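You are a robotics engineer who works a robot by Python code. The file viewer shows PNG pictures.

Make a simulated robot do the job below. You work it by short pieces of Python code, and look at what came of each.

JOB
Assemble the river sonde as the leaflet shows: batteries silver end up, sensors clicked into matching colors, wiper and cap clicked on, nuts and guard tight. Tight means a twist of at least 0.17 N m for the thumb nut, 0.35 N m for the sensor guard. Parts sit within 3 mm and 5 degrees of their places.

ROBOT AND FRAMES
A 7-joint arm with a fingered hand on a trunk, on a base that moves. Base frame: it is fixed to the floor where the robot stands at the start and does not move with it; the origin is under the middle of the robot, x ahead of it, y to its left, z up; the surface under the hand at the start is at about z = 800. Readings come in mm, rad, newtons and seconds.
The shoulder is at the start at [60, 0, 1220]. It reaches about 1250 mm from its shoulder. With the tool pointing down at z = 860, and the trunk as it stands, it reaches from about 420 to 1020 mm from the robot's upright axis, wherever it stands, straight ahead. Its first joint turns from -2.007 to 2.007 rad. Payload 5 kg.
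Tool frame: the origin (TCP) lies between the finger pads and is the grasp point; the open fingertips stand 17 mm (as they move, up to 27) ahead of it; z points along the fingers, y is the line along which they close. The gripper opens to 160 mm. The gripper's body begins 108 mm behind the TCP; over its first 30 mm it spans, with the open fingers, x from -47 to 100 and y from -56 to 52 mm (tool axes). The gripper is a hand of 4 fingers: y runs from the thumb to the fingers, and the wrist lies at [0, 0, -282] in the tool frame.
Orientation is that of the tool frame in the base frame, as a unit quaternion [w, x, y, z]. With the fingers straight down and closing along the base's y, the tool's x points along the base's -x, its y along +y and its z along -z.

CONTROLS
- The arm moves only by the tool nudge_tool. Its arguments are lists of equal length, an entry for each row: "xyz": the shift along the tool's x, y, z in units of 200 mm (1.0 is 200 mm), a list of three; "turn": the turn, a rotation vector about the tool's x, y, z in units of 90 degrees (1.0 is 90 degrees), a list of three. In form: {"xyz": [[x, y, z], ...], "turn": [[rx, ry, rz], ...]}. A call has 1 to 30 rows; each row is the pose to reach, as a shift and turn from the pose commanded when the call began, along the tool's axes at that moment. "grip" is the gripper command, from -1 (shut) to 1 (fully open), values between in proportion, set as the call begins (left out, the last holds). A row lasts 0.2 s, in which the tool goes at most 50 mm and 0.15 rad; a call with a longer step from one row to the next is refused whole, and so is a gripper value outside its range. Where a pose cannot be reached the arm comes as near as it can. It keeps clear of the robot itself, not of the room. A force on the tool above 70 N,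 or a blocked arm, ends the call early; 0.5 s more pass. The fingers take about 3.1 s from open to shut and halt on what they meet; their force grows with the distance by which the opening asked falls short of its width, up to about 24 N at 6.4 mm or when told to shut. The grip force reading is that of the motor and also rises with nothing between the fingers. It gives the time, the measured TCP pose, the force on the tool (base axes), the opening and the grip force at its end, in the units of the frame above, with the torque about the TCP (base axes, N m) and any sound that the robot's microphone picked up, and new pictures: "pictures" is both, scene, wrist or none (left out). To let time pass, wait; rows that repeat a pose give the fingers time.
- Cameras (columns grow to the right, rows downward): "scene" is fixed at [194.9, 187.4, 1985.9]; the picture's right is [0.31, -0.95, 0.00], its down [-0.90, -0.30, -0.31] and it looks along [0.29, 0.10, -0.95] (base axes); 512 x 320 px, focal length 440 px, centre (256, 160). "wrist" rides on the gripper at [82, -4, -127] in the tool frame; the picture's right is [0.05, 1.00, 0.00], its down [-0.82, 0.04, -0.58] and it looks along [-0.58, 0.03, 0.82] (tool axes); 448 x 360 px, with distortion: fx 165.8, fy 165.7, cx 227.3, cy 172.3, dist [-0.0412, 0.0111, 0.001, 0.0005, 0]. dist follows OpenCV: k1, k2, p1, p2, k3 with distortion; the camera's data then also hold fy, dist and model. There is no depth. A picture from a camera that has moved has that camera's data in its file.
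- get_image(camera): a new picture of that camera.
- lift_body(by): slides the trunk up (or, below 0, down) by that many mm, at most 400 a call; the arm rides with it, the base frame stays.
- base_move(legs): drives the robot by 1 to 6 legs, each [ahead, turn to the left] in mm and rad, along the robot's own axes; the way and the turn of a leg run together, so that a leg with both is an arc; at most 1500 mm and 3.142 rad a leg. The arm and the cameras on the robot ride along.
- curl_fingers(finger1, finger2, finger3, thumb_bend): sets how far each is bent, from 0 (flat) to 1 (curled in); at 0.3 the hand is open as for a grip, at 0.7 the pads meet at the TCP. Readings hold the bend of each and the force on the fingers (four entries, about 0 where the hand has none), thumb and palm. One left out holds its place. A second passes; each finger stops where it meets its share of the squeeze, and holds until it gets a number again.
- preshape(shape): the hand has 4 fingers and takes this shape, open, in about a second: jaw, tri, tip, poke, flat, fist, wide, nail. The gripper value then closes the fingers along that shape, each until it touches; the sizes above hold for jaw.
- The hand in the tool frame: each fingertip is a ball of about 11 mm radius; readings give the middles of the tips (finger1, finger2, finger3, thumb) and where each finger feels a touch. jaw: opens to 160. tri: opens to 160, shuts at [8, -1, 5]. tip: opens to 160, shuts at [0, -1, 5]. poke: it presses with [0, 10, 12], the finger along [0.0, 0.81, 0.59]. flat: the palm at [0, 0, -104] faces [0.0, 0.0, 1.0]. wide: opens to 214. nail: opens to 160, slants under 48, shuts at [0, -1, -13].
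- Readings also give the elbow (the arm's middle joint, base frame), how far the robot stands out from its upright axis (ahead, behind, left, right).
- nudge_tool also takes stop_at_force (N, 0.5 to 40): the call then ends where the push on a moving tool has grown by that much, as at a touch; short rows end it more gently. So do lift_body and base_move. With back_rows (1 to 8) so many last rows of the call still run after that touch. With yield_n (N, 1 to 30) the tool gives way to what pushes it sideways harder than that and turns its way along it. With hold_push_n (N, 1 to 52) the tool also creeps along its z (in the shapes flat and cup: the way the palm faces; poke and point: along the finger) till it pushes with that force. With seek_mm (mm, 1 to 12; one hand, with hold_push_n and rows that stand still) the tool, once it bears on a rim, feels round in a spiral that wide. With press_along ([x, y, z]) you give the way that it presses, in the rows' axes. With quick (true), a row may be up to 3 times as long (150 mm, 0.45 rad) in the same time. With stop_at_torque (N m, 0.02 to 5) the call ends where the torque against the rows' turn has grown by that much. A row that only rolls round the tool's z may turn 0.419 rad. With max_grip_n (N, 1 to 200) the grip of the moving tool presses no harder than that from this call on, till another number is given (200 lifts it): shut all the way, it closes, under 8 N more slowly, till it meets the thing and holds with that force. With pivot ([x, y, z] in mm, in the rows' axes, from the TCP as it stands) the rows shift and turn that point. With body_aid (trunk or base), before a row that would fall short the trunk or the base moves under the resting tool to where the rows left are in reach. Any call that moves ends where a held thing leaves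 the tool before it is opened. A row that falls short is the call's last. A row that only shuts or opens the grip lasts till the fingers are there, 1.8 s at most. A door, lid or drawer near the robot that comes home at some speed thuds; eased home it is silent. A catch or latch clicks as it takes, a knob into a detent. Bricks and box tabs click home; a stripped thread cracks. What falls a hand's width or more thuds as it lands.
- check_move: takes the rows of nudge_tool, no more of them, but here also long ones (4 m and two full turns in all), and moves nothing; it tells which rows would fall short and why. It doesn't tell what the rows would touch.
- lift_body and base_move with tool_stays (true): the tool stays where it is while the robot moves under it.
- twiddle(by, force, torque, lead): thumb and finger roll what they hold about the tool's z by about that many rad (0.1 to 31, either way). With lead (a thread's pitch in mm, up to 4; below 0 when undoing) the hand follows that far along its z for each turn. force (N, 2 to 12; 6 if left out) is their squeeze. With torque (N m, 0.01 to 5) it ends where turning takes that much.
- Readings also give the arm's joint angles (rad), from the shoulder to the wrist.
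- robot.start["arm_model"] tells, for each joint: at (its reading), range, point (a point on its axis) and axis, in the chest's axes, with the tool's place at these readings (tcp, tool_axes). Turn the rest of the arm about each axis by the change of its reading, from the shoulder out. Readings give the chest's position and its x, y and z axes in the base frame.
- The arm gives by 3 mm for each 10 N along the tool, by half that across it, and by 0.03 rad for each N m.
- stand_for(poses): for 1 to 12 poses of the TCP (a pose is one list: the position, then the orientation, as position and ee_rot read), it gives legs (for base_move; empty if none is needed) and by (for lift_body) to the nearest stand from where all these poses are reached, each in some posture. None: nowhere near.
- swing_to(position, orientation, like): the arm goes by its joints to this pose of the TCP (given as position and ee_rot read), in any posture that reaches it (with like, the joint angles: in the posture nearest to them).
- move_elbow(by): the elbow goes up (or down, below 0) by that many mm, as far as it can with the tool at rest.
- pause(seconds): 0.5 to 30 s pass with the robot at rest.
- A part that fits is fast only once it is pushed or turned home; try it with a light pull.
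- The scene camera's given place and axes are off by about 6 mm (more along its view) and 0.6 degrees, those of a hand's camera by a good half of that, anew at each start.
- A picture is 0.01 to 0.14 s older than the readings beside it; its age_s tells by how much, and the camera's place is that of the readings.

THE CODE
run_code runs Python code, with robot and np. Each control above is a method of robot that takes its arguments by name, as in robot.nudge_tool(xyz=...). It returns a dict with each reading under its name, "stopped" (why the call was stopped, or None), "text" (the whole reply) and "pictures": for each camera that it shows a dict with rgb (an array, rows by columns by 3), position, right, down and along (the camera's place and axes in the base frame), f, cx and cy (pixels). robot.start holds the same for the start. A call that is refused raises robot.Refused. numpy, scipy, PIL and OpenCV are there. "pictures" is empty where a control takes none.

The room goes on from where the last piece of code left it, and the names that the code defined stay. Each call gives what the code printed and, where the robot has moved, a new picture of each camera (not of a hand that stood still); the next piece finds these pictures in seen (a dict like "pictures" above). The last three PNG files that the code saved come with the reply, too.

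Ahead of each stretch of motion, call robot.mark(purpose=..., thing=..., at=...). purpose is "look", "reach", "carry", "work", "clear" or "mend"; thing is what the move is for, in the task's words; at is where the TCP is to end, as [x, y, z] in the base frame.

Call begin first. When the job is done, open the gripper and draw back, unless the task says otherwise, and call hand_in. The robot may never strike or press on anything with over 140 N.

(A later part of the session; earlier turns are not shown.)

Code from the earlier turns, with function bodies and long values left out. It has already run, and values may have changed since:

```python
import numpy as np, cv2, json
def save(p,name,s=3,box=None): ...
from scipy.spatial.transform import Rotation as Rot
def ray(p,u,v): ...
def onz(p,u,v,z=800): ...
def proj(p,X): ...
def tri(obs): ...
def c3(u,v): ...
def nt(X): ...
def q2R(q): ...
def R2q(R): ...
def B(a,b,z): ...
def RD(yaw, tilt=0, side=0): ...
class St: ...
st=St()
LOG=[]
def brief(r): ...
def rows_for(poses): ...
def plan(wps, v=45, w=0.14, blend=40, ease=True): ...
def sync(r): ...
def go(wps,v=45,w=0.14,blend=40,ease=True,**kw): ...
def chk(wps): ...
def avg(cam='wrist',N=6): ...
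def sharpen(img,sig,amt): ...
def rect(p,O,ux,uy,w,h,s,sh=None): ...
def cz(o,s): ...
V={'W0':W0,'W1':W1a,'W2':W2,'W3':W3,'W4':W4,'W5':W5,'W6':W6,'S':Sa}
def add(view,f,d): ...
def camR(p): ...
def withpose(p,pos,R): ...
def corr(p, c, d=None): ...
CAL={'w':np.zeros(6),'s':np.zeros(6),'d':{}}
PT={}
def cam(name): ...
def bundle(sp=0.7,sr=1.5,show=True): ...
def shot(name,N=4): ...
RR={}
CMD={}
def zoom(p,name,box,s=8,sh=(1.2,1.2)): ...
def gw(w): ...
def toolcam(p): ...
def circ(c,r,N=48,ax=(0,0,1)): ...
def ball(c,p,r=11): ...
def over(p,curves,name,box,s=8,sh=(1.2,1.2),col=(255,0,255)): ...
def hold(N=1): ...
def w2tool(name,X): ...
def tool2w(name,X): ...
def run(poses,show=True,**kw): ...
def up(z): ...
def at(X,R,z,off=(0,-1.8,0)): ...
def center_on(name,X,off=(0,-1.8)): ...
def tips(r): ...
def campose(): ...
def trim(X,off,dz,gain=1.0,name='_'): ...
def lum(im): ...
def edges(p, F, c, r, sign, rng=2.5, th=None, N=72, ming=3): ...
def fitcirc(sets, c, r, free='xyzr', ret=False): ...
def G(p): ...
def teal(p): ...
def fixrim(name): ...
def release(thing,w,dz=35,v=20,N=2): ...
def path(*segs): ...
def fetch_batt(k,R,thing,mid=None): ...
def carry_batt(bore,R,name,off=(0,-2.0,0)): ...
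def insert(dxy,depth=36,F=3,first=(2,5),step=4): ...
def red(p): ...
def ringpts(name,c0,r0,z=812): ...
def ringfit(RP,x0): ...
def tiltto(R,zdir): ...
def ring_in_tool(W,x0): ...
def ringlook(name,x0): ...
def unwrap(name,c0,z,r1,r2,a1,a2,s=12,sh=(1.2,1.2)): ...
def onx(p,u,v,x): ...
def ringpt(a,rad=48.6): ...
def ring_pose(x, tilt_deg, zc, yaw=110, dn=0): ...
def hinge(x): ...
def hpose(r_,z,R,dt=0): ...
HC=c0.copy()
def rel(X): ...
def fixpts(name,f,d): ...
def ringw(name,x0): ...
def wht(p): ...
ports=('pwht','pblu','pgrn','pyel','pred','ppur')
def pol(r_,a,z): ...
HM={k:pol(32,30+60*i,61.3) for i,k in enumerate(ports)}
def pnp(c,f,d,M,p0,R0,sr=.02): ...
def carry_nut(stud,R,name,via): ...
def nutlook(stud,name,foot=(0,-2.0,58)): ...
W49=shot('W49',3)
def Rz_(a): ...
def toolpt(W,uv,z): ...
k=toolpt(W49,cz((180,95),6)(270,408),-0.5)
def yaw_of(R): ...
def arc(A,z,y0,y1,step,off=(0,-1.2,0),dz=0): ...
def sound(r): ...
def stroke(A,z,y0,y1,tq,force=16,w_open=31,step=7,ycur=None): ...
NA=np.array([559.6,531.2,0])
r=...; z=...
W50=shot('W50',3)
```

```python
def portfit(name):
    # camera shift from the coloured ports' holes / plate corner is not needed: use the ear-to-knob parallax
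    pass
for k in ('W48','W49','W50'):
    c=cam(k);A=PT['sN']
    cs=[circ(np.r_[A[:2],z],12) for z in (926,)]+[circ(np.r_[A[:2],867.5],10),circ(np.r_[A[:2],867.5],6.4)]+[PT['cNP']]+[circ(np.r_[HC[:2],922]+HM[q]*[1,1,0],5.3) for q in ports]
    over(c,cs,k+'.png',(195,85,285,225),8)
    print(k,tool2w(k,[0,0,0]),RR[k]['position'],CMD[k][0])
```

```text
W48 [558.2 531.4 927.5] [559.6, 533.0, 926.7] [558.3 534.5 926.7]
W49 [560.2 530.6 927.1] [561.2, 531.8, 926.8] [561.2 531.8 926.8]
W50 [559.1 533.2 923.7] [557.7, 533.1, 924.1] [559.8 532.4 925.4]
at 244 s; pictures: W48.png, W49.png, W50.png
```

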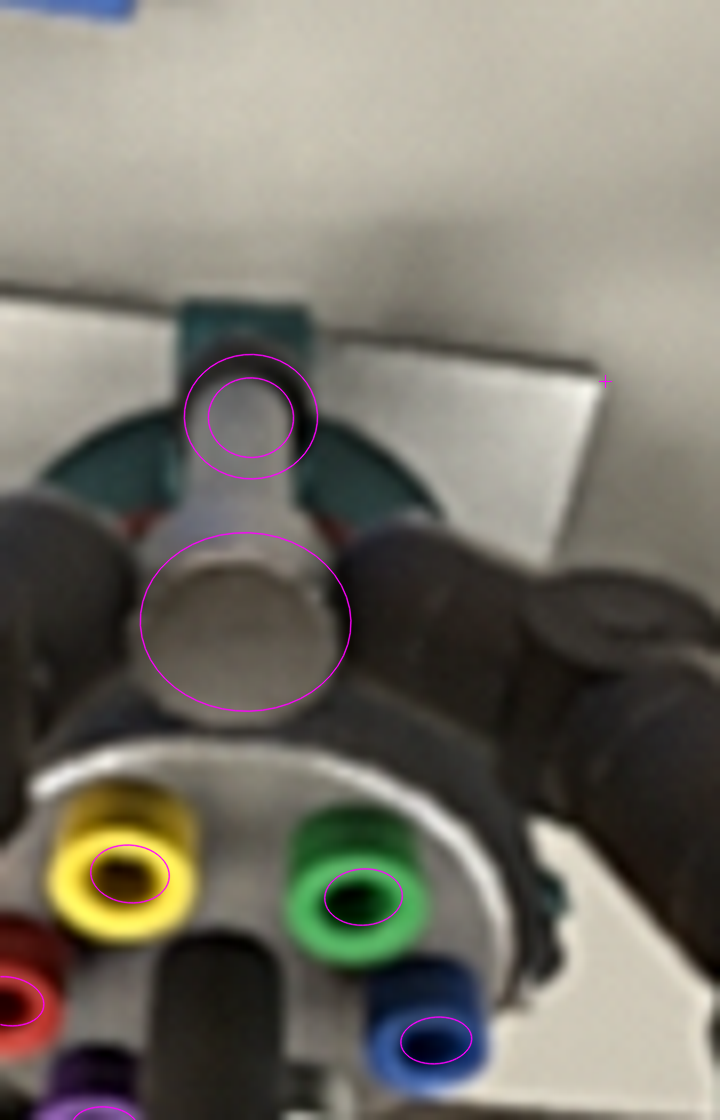

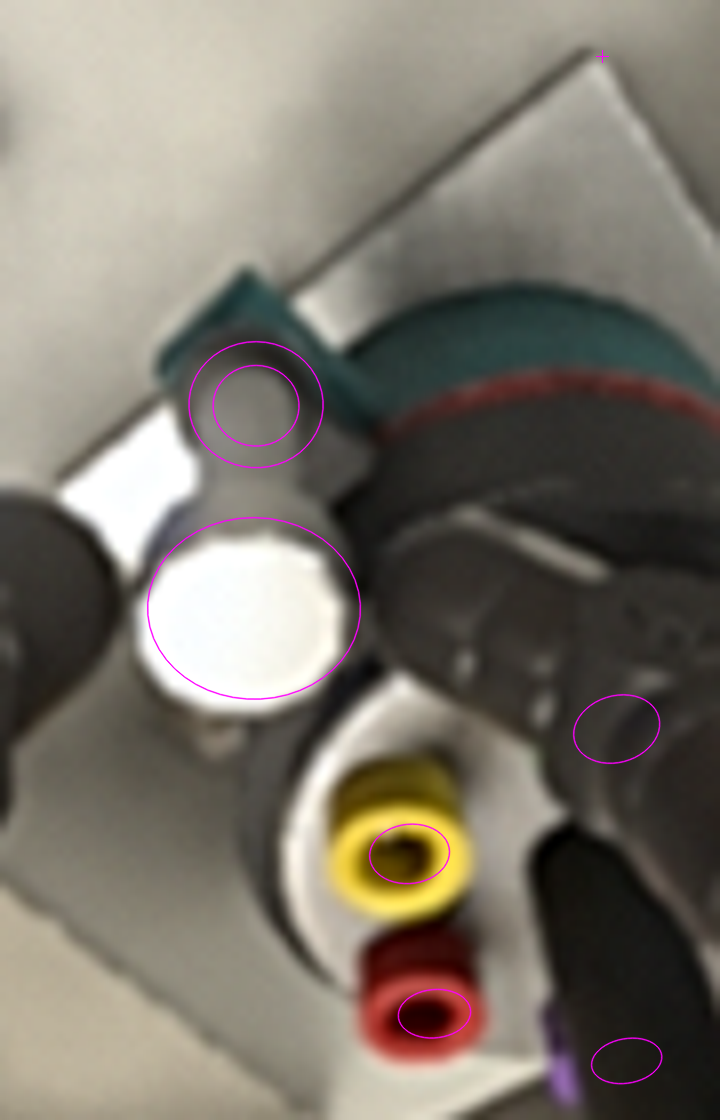

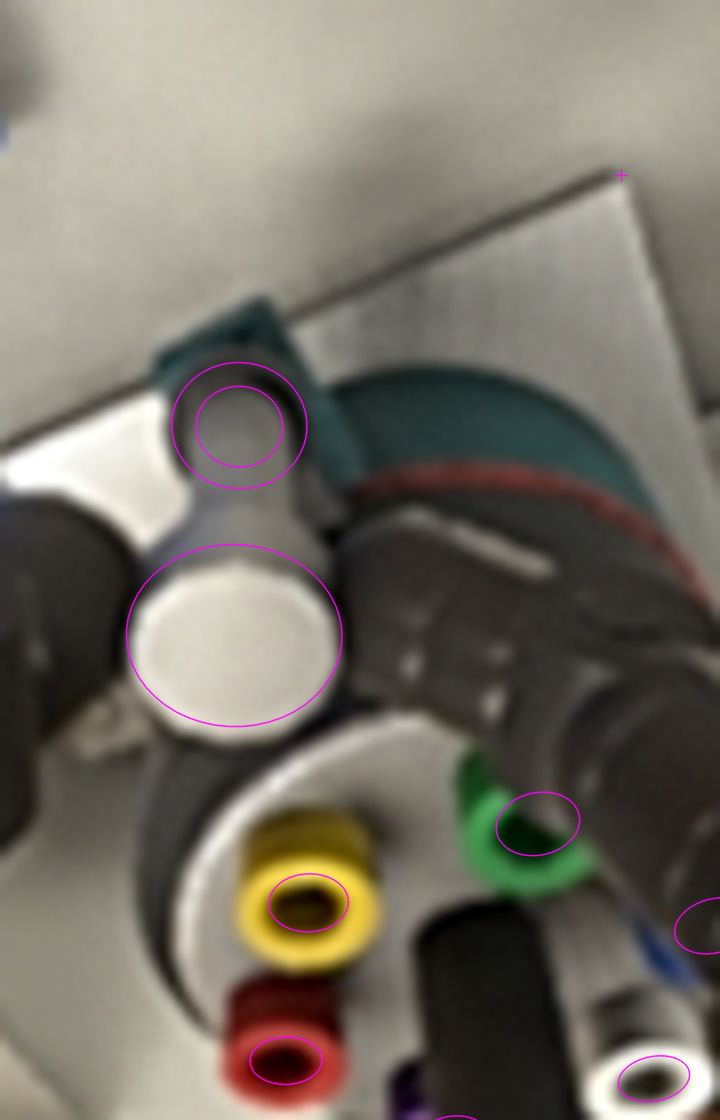

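```python
def stroke(A,z,y0,y1,tq,force=24,w_open=30,step=8,dz=0.):
    yc=yaw_of(st.R);yc+=360*round((y0-yc)/360)
    if abs(yc-y0)>1:
        ps=arc(A,z,yc,y0,15)
        run((hold(2) if st.r['gripper_width']<w_open-5 else [])+ps,grip=gw(w_open),show=False)
    r=run(hold(1),grip=-1,max_grip_n=force,show=False);T0=r['wrist_torque'][2]
    r=run(arc(A,z,y0,y1,step,dz=dz),stop_at_torque=tq,show=False)
    print('t',r['time_s'],'yaw %.1f'%yaw_of(q2R(r['ee_rot'])),'p',r['position'],'T0',T0,'T',r['wrist_torque'],'F',r['ft_force'],'ff',r['finger forces'][1],r['stopped'],sound(r))
    return r
z=926.
for i in range(4):
    r=stroke(NA,z,246,170,0.2,dz=-.3)
    if r['stopped']: break
```

```text
t 251.2 yaw 169.8 p [560.2, 533.8, 925.0] T0 -0.01 T [0.07, 0.0, 0.0] F [2.7, 3.0, -0.4] ff 23.2 None []
t 257.8 yaw 169.6 p [559.0, 533.8, 924.4] T0 -0.01 T [0.03, 0.02, 0.02] F [-2.2, 0.7, -0.1] ff 22.5 None []
t 264.7 yaw 169.6 p [560.1, 532.7, 925.1] T0 -0.03 T [0.06, -0.06, 0.04] F [2.5, 2.4, -0.8] ff 24.7 None []
t 271.9 yaw 169.9 p [559.2, 533.5, 924.7] T0 0.02 T [0.06, 0.01, 0.01] F [0.1, 1.3, 0.0] ff 22.6 None []
at 272 s; pictures: scene, wrist
```

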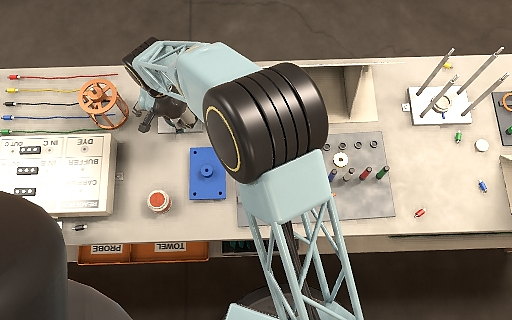

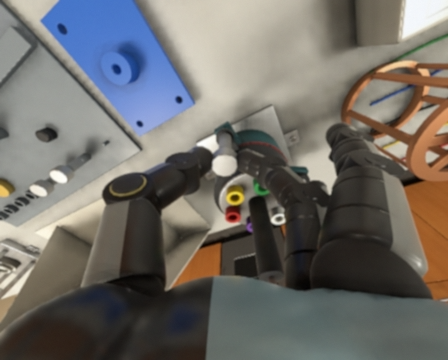

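```python
W51=shot('W51',3)
def lumf(p): return p['rgb'].astype(float).mean(2)
def satur(p):
    f=p['rgb'].astype(float);return f.max(2)-f.min(2)
def portc(name,k,z=922.):
    c=np.r_[HC[:2],z]+HM[k]*[1,1,0];p=cam(name)
    for it in range(2):
        E=edges(p,V[name]['rgb'].astype(float).max(2),c,5.3,+1,rng=2.5,N=36,ming=4);c,r_,e,N=fitcirc([(p,E)],c,5.3,'xyr')
    return c
def knobz(name,stud):
    # shift the camera so that the visible ports sit at their places, then read the knob's height on the stud's axis
    CAL['d'].pop(name,None)
    ds=[np.r_[HC[:2],922]+HM[k]*[1,1,0]-portc(name,k) for k in ('pyel','pred')]
    CAL['d'][name]=np.r_[np.mean(ds,0),0,0,0];p=cam(name);c=np.r_[PT[stud][:2],928.5];r_=11.3
    for it in range(3):
        E=edges(p,lumf(V[name]),c,r_,-1,rng=2.5,N=48,ming=8);c2,r_,e,N=fitcirc([(p,E)],c,r_,'xyr')
        o=p['position'];d=c2-o;A=PT[stud];s=((A-o)[:2]@d[:2])/(d[:2]@d[:2]);c=o+s*d;r_*=s
    print(name,np.round(ds,1).tolist(),'knob',c-np.r_[A[:2],0],round(r_,2),round(e,2))
for k in ('W49','W50','W51'): knobz(k,'sN')
zoom(W51,'a.png',(195,105,265,185),12)
```

```text
W49 [[-0.7, 2.1, 0.0], [-0.4, 2.2, 0.0]] knob [  0.1   0.4 927.6] 11.55 0.11
W50 [[-1.4, 0.6, 0.0], [-1.3, 0.8, 0.0]] knob [  0.1   0.6 927.2] 11.56 0.1
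W51 [[0.4, -0.7, 0.0], [0.6, -0.3, 0.0]] knob [  0.1   0.6 926.8] 11.39 0.11
at 272 s; pictures: a.png
```

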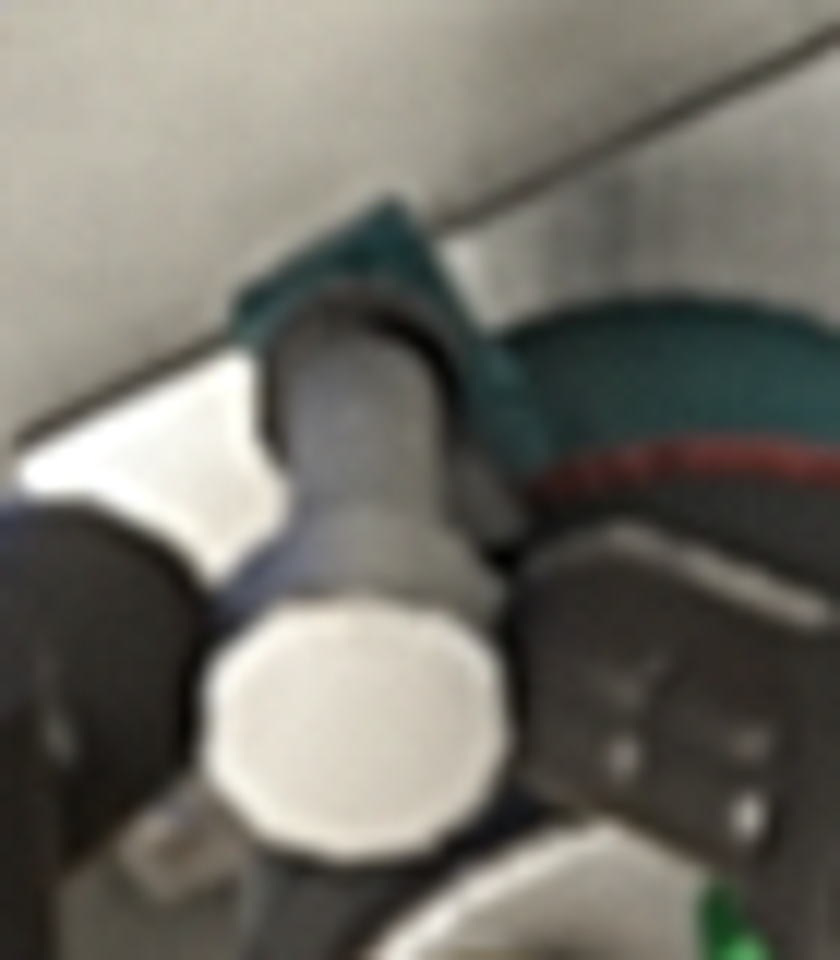

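```python
p0=st.p.copy();R0=st.R
r=run([(p0+[0,0,z],R0) for z in (1,2,3,3,3)],pictures='wrist');print(r.get('mean force'));tips(r)
W52=shot('W52',2);knobz('W52','sN')
```

```text
t 273.0 pos [559.3, 533.3, 925.2] yaw 169.9 z [0.0, 0.0, -1.0] F [-0.8, 2.5, -7.5] T [0.05, 0.01, 0.02] w 18.9 g 24.1 stop None
[-2.09, 1.75, -6.91]
tips [[29.8, 94.8, 5.0], [0.1, 19.4, 5.8], [-30.1, 94.8, 4.2], [0.0, -23.9, 4.1]] touch [None, [-2.1, 11.7, 6.5], None, [-2.4, -12.7, 4.0]] ff [0.1, 22.1, 0.1, 0.0, 20.6, 0.0]
W52 [[-2.2, 1.8, 0.0], [-2.6, 2.0, 0.0]] knob [  0.    0.2 925.1] 11.8 0.12
at 273 s; pictures: scene, wrist
```

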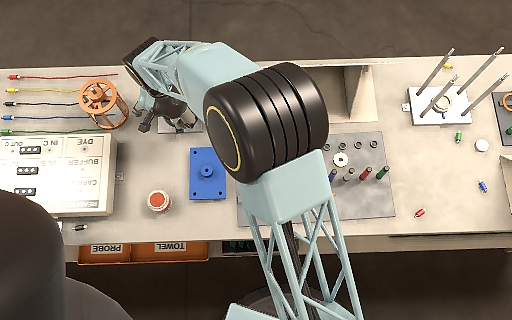

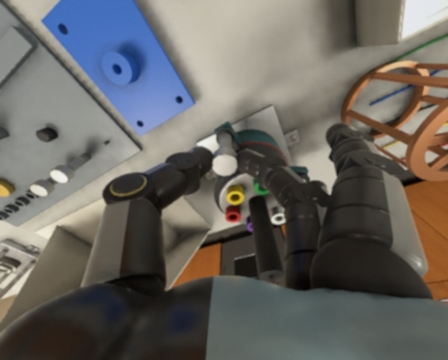

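```python
run([(p0,R0)],show=False,grip=gw(30))
NA=np.array([559.4,531.7,0]);z=925.7
for i in range(5):
    r=stroke(NA,z,246,170,0.2,dz=-.2)
    if r['stopped']: break
    z-=.15
```

```text
t 280.8 yaw 169.7 p [560.8, 535.1, 924.9] T0 0.0 T [0.12, -0.03, 0.05] F [7.3, 4.2, -0.4] ff 23.9 None []
t 288.6 yaw 169.7 p [560.5, 533.6, 924.4] T0 0.01 T [0.05, -0.04, 0.02] F [4.5, -2.3, 0.3] ff 20.7 None []
t 296.1 yaw 169.6 p [559.8, 535.3, 925.0] T0 -0.03 T [0.05, -0.04, 0.05] F [4.6, 1.5, 1.0] ff 22.4 None []
t 303.1 yaw 169.7 p [560.1, 533.3, 925.8] T0 0.03 T [0.04, -0.04, 0.05] F [5.9, -1.4, 0.5] ff 22.3 None []
t 310.5 yaw 169.8 p [559.8, 533.1, 926.5] T0 -0.03 T [0.03, -0.02, 0.21] F [2.7, 0.2, -0.2] ff 23.0 None []
at 310 s; pictures: scene, wrist
```

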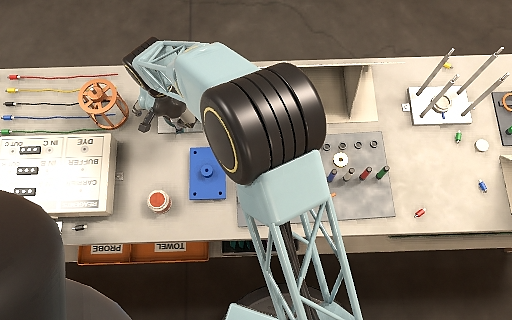

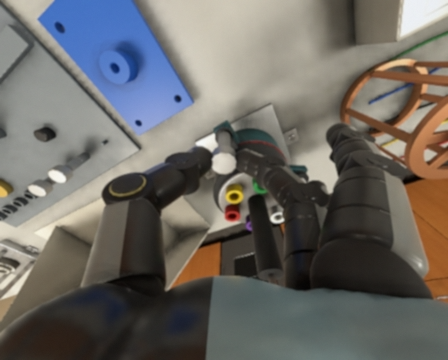

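```python
z=st.p[2]
r=run(arc(NA,z,170,164,1.5),stop_at_torque=0.06);tips(r);print(sound(r))
```

```text
t 311.5 pos [559.8, 533.2, 926.4] yaw 164.1 z [0.007, 0.005, -1.0] F [2.6, 0.1, 0.7] T [0.06, 0.0, 0.22] w 18.4 g 24.2 stop None
tips [[30.0, 95.0, 4.4], [0.6, 17.5, 6.2], [-30.4, 94.6, 3.5], [0.9, -22.8, 4.8]] touch [None, [-0.6, 9.7, 5.4], None, [-0.6, -13.8, 4.1]] ff [0.0, 23.2, 0.0, 0.1, 22.7, 0.1]
[]
at 311 s; pictures: scene, wrist
```

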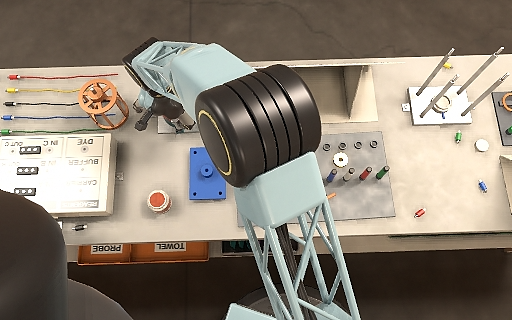

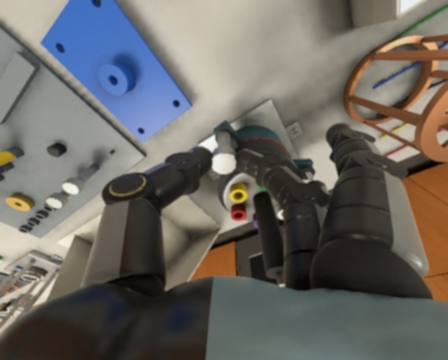

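```python
r=stroke(NA,925.3,205,172,0.27,step=3);tips(r)
W53=shot('W53',2);zoom(W53,'a.png',(195,105,265,185),10)
```

```text
t 318.1 yaw 185.0 p [560.0, 535.8, 925.5] T0 -0.07 T [-0.02, 0.0, 0.22] F [1.7, -1.8, -0.3] ff 21.3 stopped in row 8: the torque grew by the amount asked; the commanded pose is now the measured one []
tips [[30.3, 95.2, 5.4], [-0.2, 17.1, 5.7], [-29.3, 93.3, 3.7], [0.0, -23.5, 4.6]] touch [None, [0.5, 9.5, 5.6], None, [0.4, -14.3, 3.5]] ff [0.0, 21.3, 0.0, 0.0, 23.0, 0.0]
at 318 s; pictures: scene, wrist, a.png
```

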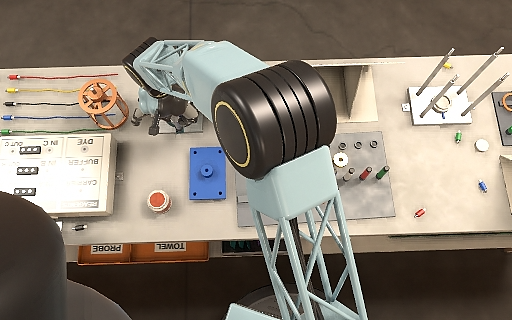

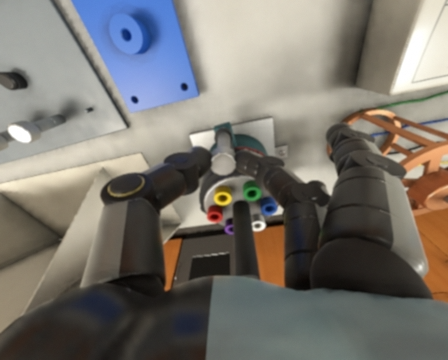

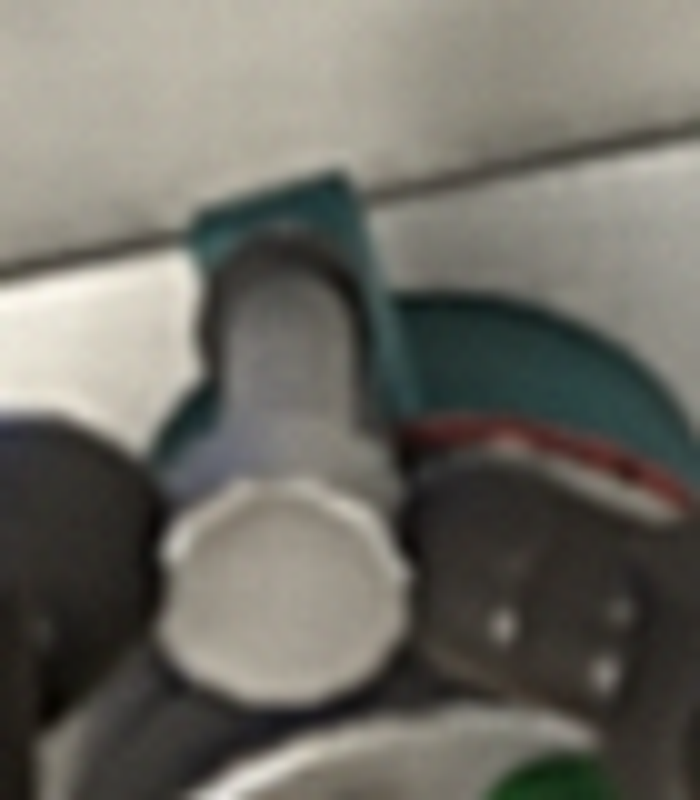

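```python
DEV=[]
def dev(name=None):
    d=np.array(st.r['position'])-st.p
    if name: d=(d+2*(tool2w(name,[0,0,0])-st.p))/3
    print('dev',d);return d
def approach_nut(k,R,thing,via,name):
    pg=at(PT[k],R,866.3,(0,-1.2,0))
    robot.mark(purpose='clear',thing='thumb nut',at=up(965).tolist())
    run(hold(1)+plan([(up(955),None)],v=15,ease=False),grip=gw(34),show=False)
    robot.mark(purpose='reach',thing=thing,at=pg.tolist())
    r=run(path((via+[(pg+[0,0,70],R),(pg+[0,0,34],R)],dict(v=36,blend=30)),([(pg+[0,0,26],R)],dict(v=4,ease=False))),pictures='wrist')
    W=shot(name,3);print(w2tool(name,PT[k]));dev(name)
    over(cam(name),[circ(PT[q],11.5) for q in ('N2','N3')]+[PT['cap']],'b.png',(150,60,290,200),8)
approach_nut('N2',RD(236),'thumb nut 2',[(B(680,250,970),RD(205))],'W54')
```

```text
t 323.2 pos [578.8, 286.0, 892.0] yaw -124.7 z [0.002, 0.001, -1.0] F [-0.7, 0.1, 0.3] T [0.0, 0.01, 0.01] w 34.7 g 0.2 stop None
[-4.3 -3.8 25. ]
dev [-4.6 -1.9 -0.2]
at 323 s; pictures: scene, wrist, b.png
```

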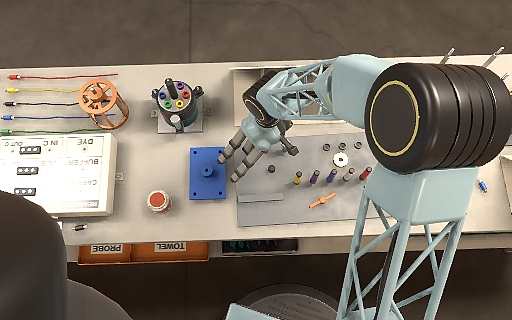

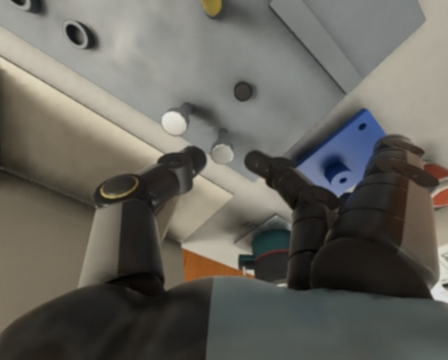

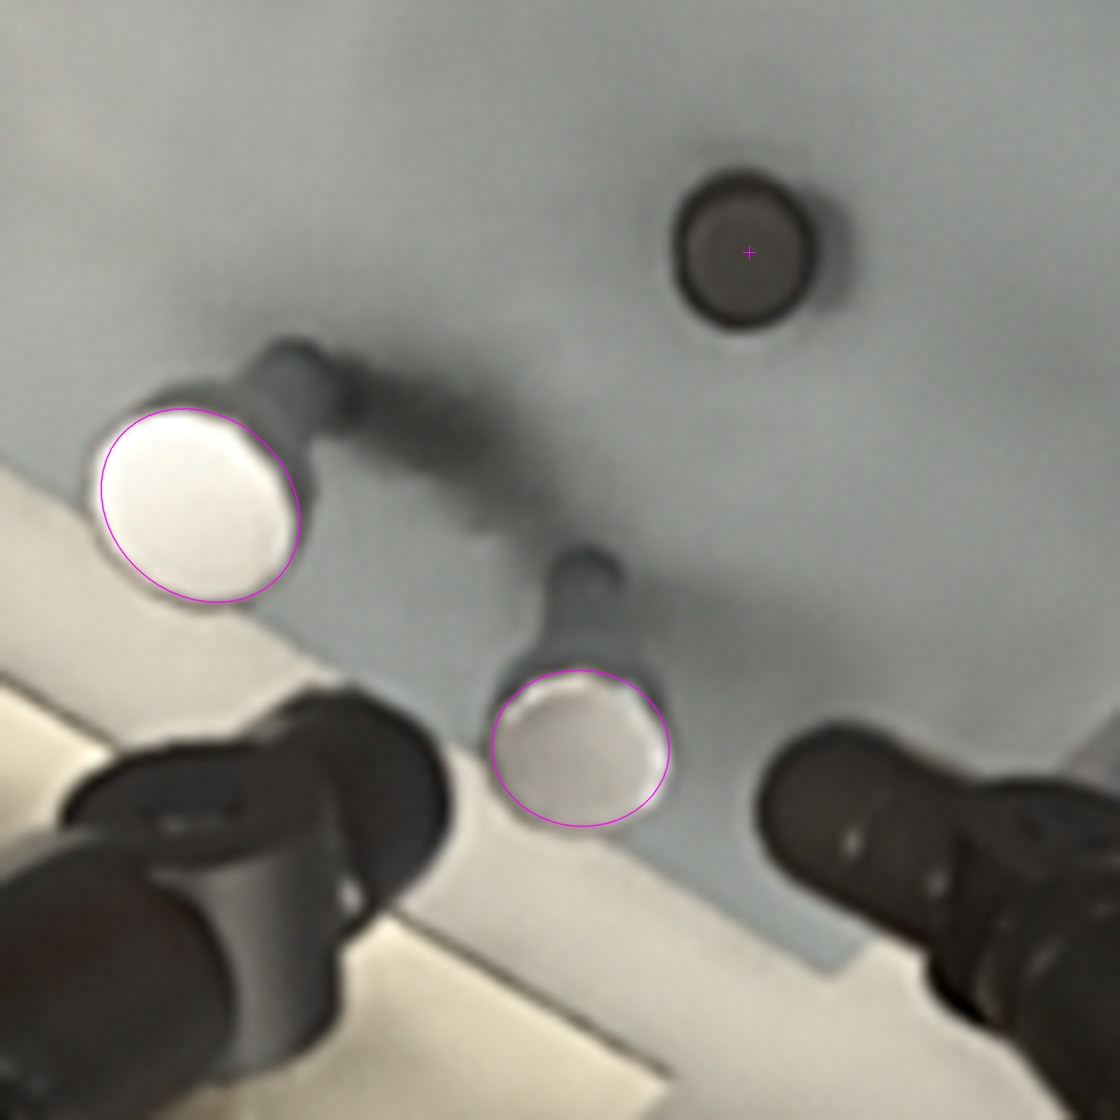

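```python
def retrack(name=None,g=1.0):
    d=dev(name);st.p=st.p+g*d
    Rm_=q2R(st.r['ee_rot'])
    e=(Rm_*st.R.inv()).as_rotvec();print('rot dev',np.degrees(e).round(2).tolist());st.R=Rot.from_rotvec(e*np.array([.6,.6,.9])*g)*st.R
retrack('W54');st.p+=[-.3,.3,0]
pg=at(PT['N2'],RD(236),866.3,(0,-1.2,0))
r=run(path(([(pg+[0,0,15],RD(236)),(pg+[0,0,7],RD(236))],dict(v=8,ease=False,blend=3)),([(pg,RD(236))],dict(v=4,ease=False))));dev()
r=run(hold(2),grip=-1,max_grip_n=10);tips(r)
carry_nut('sFM',RD(165),'W55',[(B(700,205,965),RD(190)),(B(790,225,965),RD(168))])
```

```text
dev [-4.6 -1.9 -0.2]
rot dev [0.05, -0.1, -0.72]
t 324.8 pos [584.9, 288.9, 865.5] yaw -123.7 z [0.001, -0.002, -1.0] F [0.6, 0.2, 0.5] T [0.01, -0.01, 0.02] w 34.7 g 0.0 stop None
dev [ 1.6  1.3 -0.8]
t 326.5 pos [584.9, 288.9, 865.5] yaw -123.7 z [0.001, -0.002, -1.0] F [0.2, -0.1, 0.3] T [0.0, -0.01, 0.01] w 21.0 g 10.1 stop None
tips [[30.0, 109.6, -2.2], [-0.1, 18.7, 5.9], [-30.5, 108.6, -1.8], [0.1, -22.6, 4.0]] touch [None, [-1.0, 11.4, 6.3], None, [0.8, -12.6, 3.8]] ff [0.1, 8.7, 0.0, 0.0, 8.8, 0.0]
t 330.1 pos [633.1, 481.9, 964.1] yaw 177.5 z [-0.002, 0.022, -1.0] F [-5.9, -0.6, -1.0] T [-0.07, -0.22, 0.49] w 17.4 g 10.0 stop stopped in row 13: the force on the tool passed its limit at 112 N (the readings are from after the stop); the commanded pose is now the measured one
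tips [[30.2, 91.6, 6.1], [-0.3, 15.8, 5.2], [-29.7, 94.6, 4.9], [0.3, -19.3, 3.4]] touch [[21.0, 82.0, -26.1], [-0.1, 11.0, 4.9], None, [0.1, -13.7, 4.4]] ff [5.2, 7.7, 0.0, 0.1, 7.9, 0.0]
stud in tool [-48.7  38.7  85. ] [0. 0. 0.]
at 330 s; hardest force stop 112 N; pictures: scene, wrist, b.png, a.png
```

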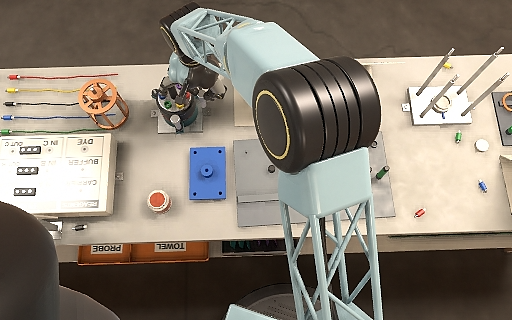

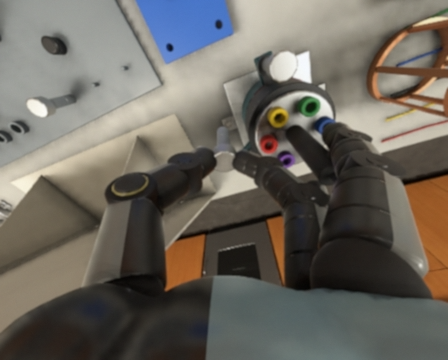

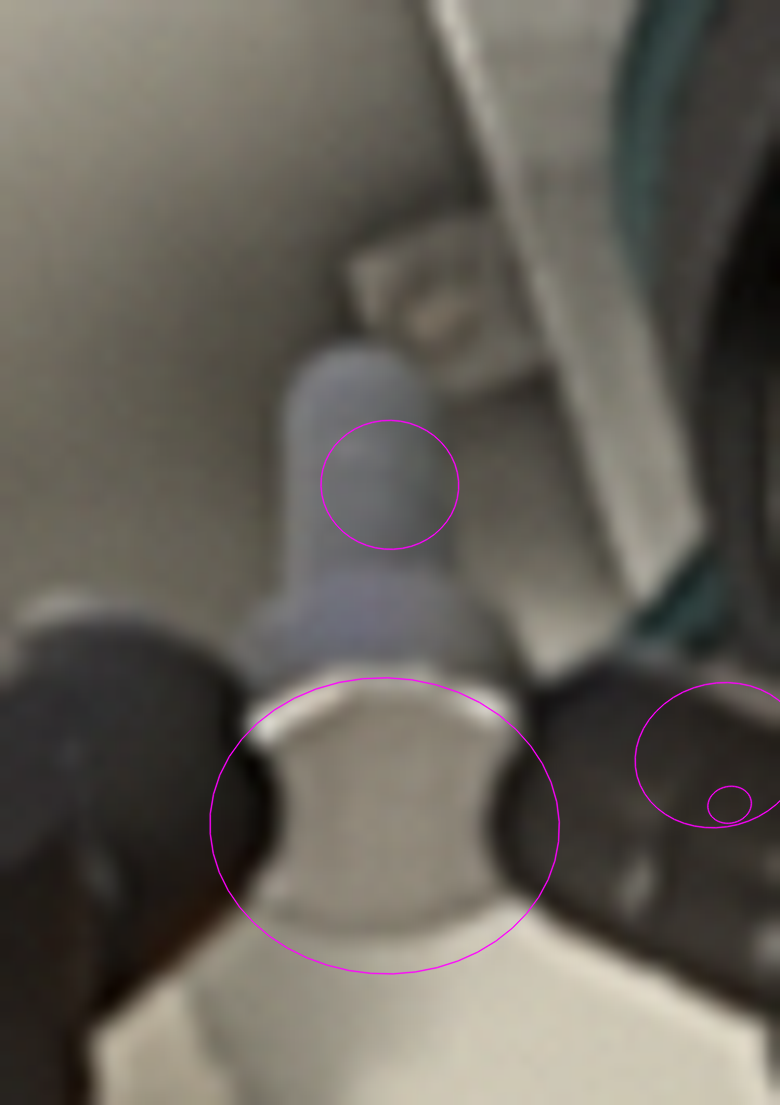

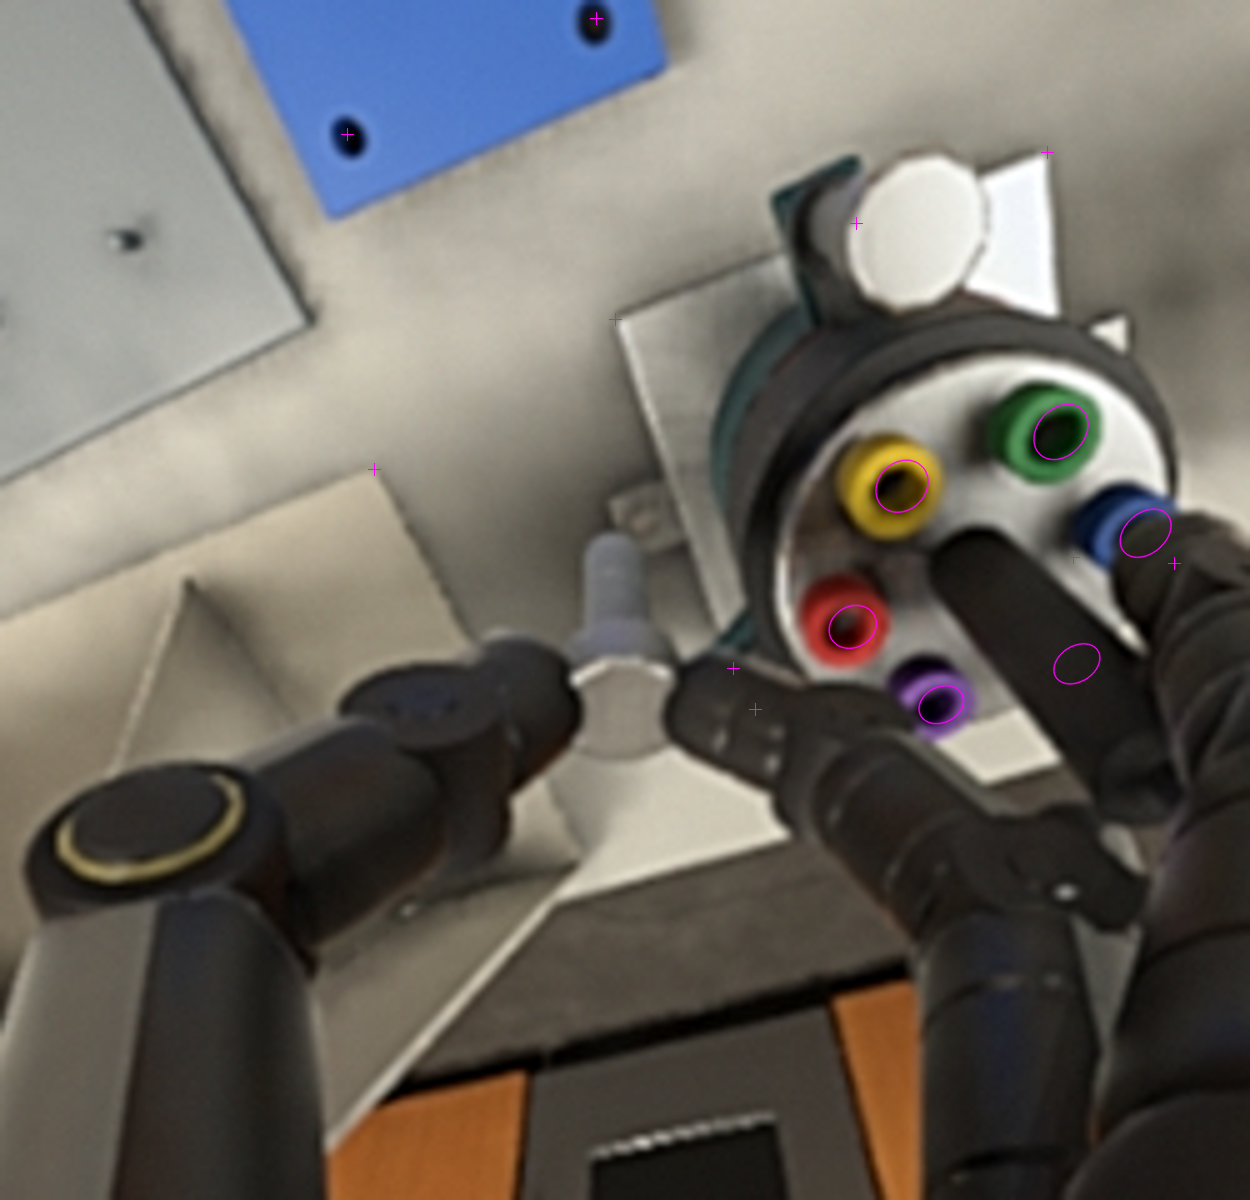

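```python
import inspect
r=st.r
print(r['text'])
W=shot('W56',4)
zoom(W,'a.png',(0,0,448,360),3)
zoom(W,'b.png',(185,100,275,200),11)
S=avg('scene',4)
print(proj(corr(S,CAL['s'],None),np.array([st.p])))
zoom(S,'c.png',(120,60,280,200),7)
```

```text
time_s: 330.1
position: [633.1, 481.9, 964.1]
ee_rot: [-0.001, 0.022, 1.0, 0.011]
ft_force: [-5.9, -0.6, -1.0]
wrist_torque: [-0.07, -0.22, 0.49]
gripper_width: 17.4
grasp_force: 10.0
shape: tip
bend: [0.29, 0.68, 0.27, 0.65]
finger forces: [5.2, 7.7, 0.0, 0.1, 7.9, 0.0]
fingertips: [[30.2, 91.6, 6.1], [-0.3, 15.8, 5.2], [-29.7, 94.6, 4.9], [0.3, -19.3, 3.4]]
touch: [[21.0, 82.0, -26.1], [-0.1, 11.0, 4.9], -, [0.1, -13.7, 4.4]]
joint angles: [-0.456, 0.829, 0.349, 1.55, -0.33, 0.81, -0.597]
elbow: [407.6, 188.9, 1526.3]
joints allow a turn about the tool's z of: [4.538, -2.967]
trunk travel left (down, up): [-577.0, 413.0]
robot x, y, heading: [-0.2, 2.1, 0.003]
stands out: [703.0, 310.0, 586.0, 350.0]
chest position: [-1.2, 0.3, 1220.8]
chest axes: [[1.0, 0.0026, 0.0002], [-0.0026, 1.0, -0.0003], [-0.0002, 0.0003, 1.0]]
stops so far: 1, the hardest at 112 N
stopped in row 13: the force on the tool passed its limit at 112 N (the readings are from after the stop); the commanded pose is now the measured one
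[[200.1  92.4]]
at 330 s; pictures: a.png, b.png, c.png
```

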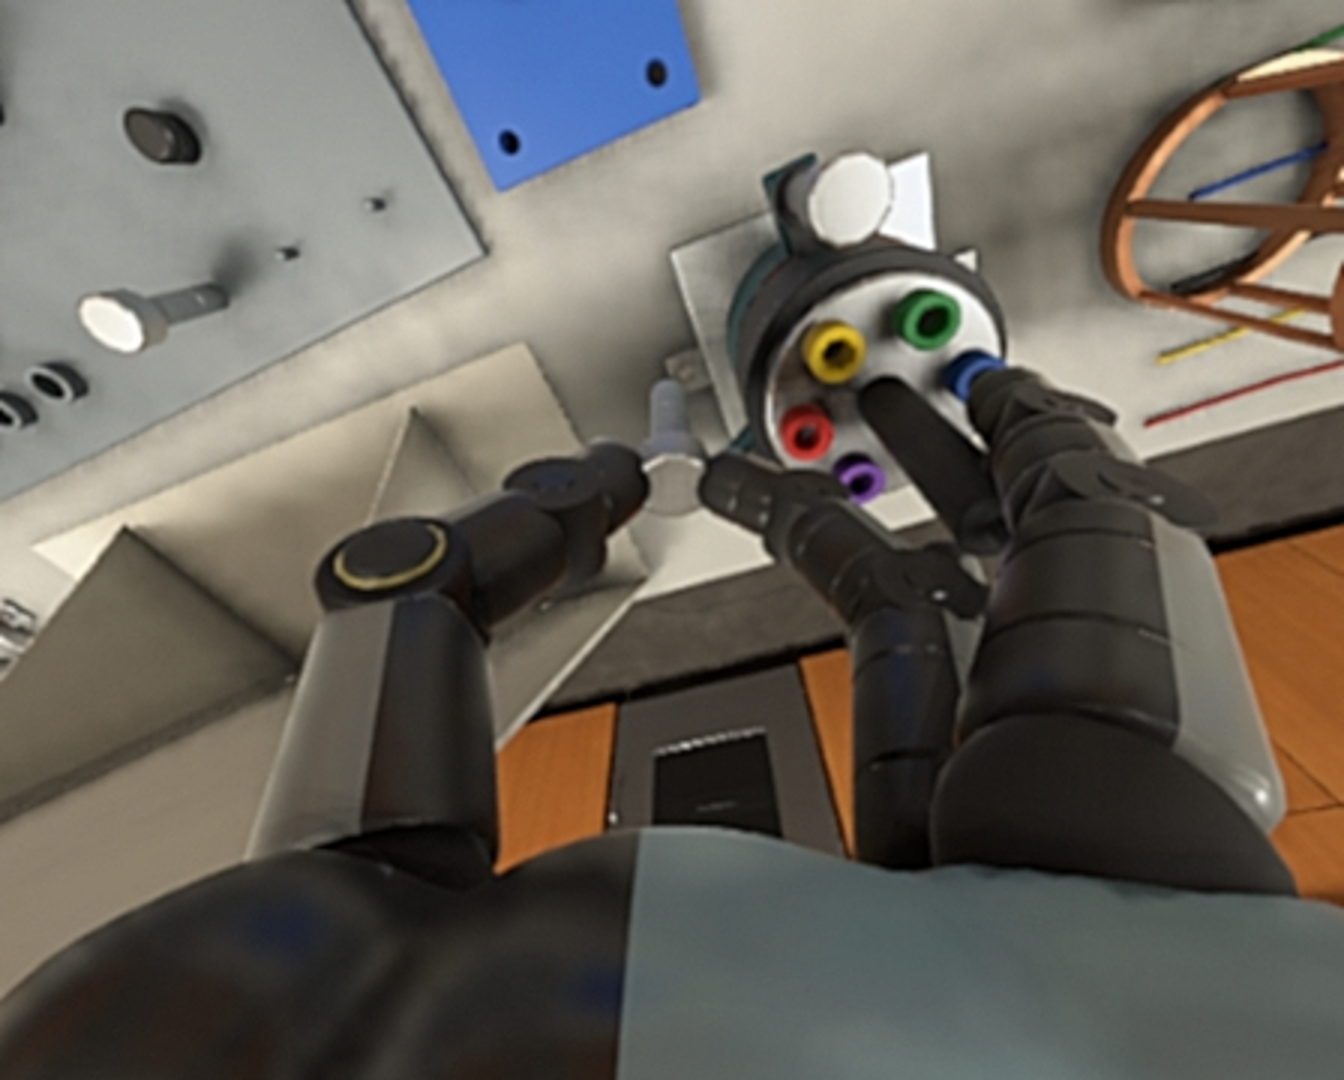

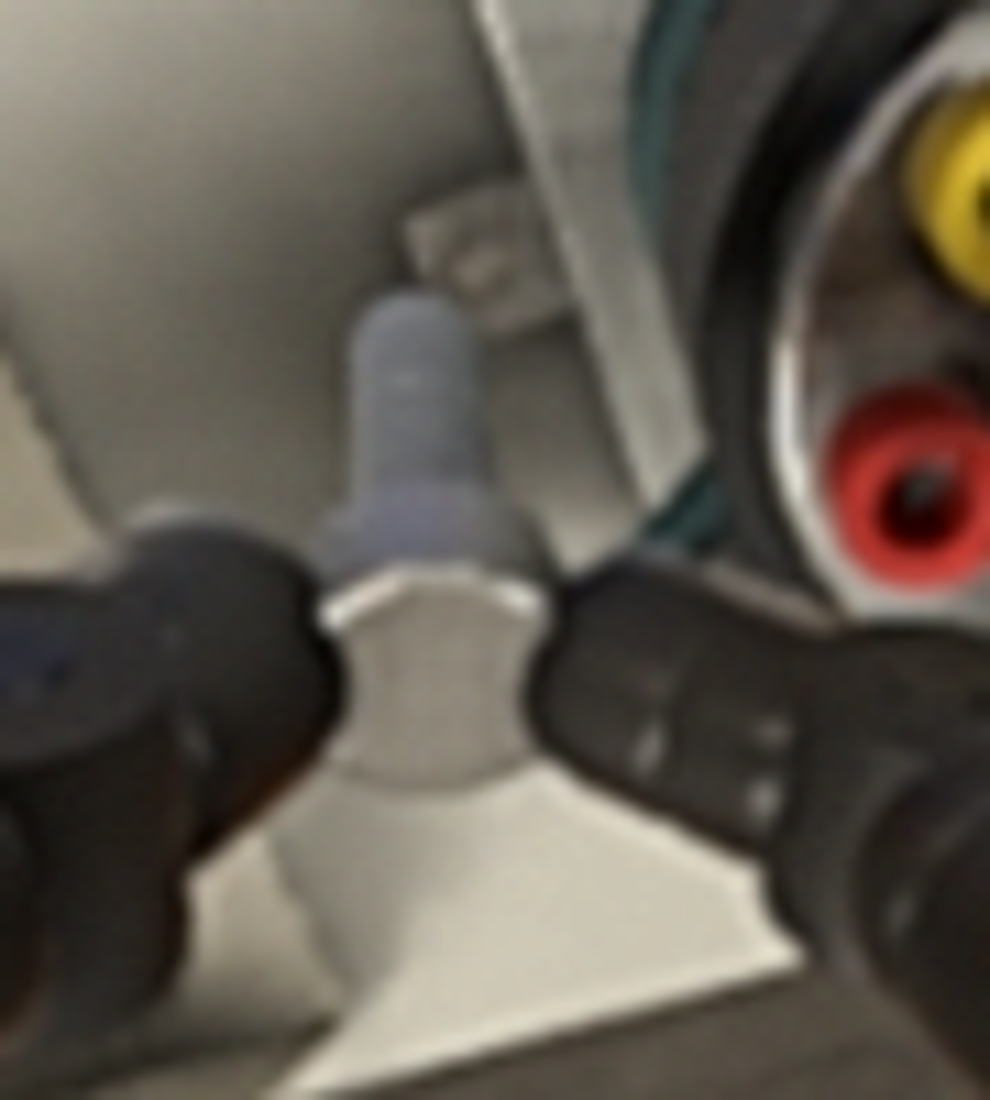

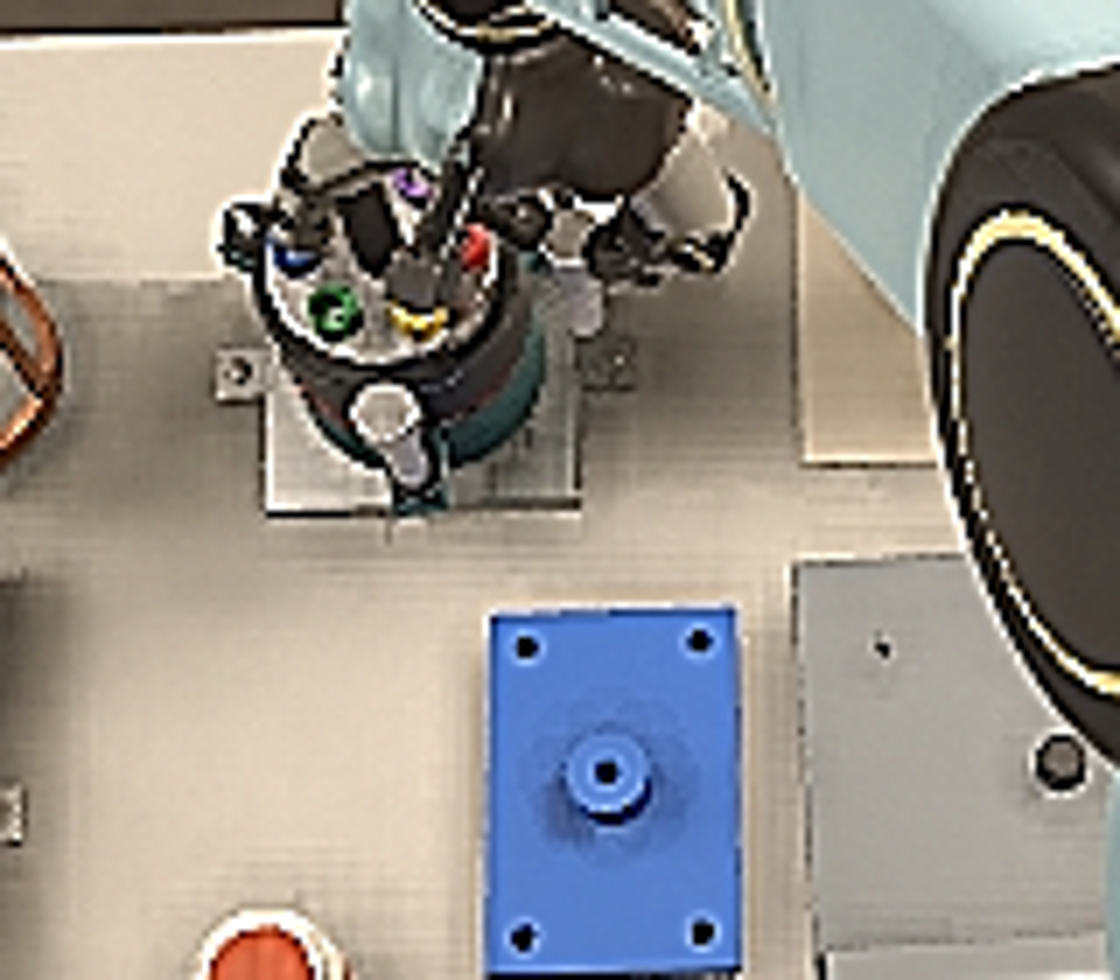

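```python
for r in LOG[-6:]:
    print(r['time_s'],r['position'],r['gripper_width'],r['fingertips'],r.get('touch'),r['finger forces'])
W=V['W56'];tc=toolcam(W)
for z in (-1,3,6,9,12):
    print(z,toolpt(W,(224.5,161.8),z), toolpt(W,(222.7,127),z+59))
over(tc,[circ([0,-1.5,6],12),circ([0,-1.5,19],12),circ([0,-1.5,65],6.3)],'b.png',(185,100,275,200),11)
print([k for k in V.keys()][-8:])
```

```text
318.1 [560.0, 535.8, 925.5] 20.1 [[30.3, 95.2, 5.4], [-0.2, 17.1, 5.7], [-29.3, 93.3, 3.7], [0.0, -23.5, 4.6]] [None, [0.5, 9.5, 5.6], None, [0.4, -14.3, 3.5]] [0.0, 21.3, 0.0, 0.0, 23.0, 0.0]
320.1 [558.8, 536.5, 955.6] 34.7 [[30.3, 124.4, -15.2], [-0.4, 26.8, 6.1], [-30.7, 122.6, -13.1], [-0.2, -30.1, 3.8]] None [0.0, 0.0, 0.0, 0.0, 0.1, 0.0]
323.2 [578.8, 286.0, 892.0] 34.7 [[30.3, 125.1, -14.6], [-0.4, 26.8, 6.1], [-30.7, 122.6, -13.1], [-0.2, -30.1, 3.8]] None [0.0, 0.0, 0.0, 0.0, 0.0, 0.0]
324.8 [584.9, 288.9, 865.5] 34.7 [[30.3, 125.1, -14.6], [-0.4, 26.8, 6.1], [-30.7, 122.6, -13.1], [-0.2, -30.1, 3.8]] None [0.0, 0.0, 0.0, 0.0, 0.1, 0.0]
326.5 [584.9, 288.9, 865.5] 21.0 [[30.0, 109.6, -2.2], [-0.1, 18.7, 5.9], [-30.5, 108.6, -1.8], [0.1, -22.6, 4.0]] [None, [-1.0, 11.4, 6.3], None, [0.8, -12.6, 3.8]] [0.1, 8.7, 0.0, 0.0, 8.8, 0.0]
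330.1 [633.1, 481.9, 964.1] 17.4 [[30.2, 91.6, 6.1], [-0.3, 15.8, 5.2], [-29.7, 94.6, 4.9], [0.3, -19.3, 3.4]] [[21.0, 82.0, -26.1], [-0.1, 11.0, 4.9], None, [0.1, -13.7, 4.4]] [5.2, 7.7, 0.0, 0.1, 7.9, 0.0]
-1 [ 1.5 -1.2 -1. ] [12.  -4.5 58. ]
3 [-0.9 -1.2  3. ] [10.6 -4.6 62. ]
6 [-2.8 -1.1  6. ] [ 9.5 -4.6 65. ]
9 [-4.6 -1.1  9. ] [ 8.4 -4.7 68. ]
12 [-6.4 -1.1 12. ] [ 7.3 -4.7 71. ]
['W49', 'W50', 'W51', 'W52', 'W53', 'W54', 'W55', 'W56']
at 330 s; pictures: b.png
```

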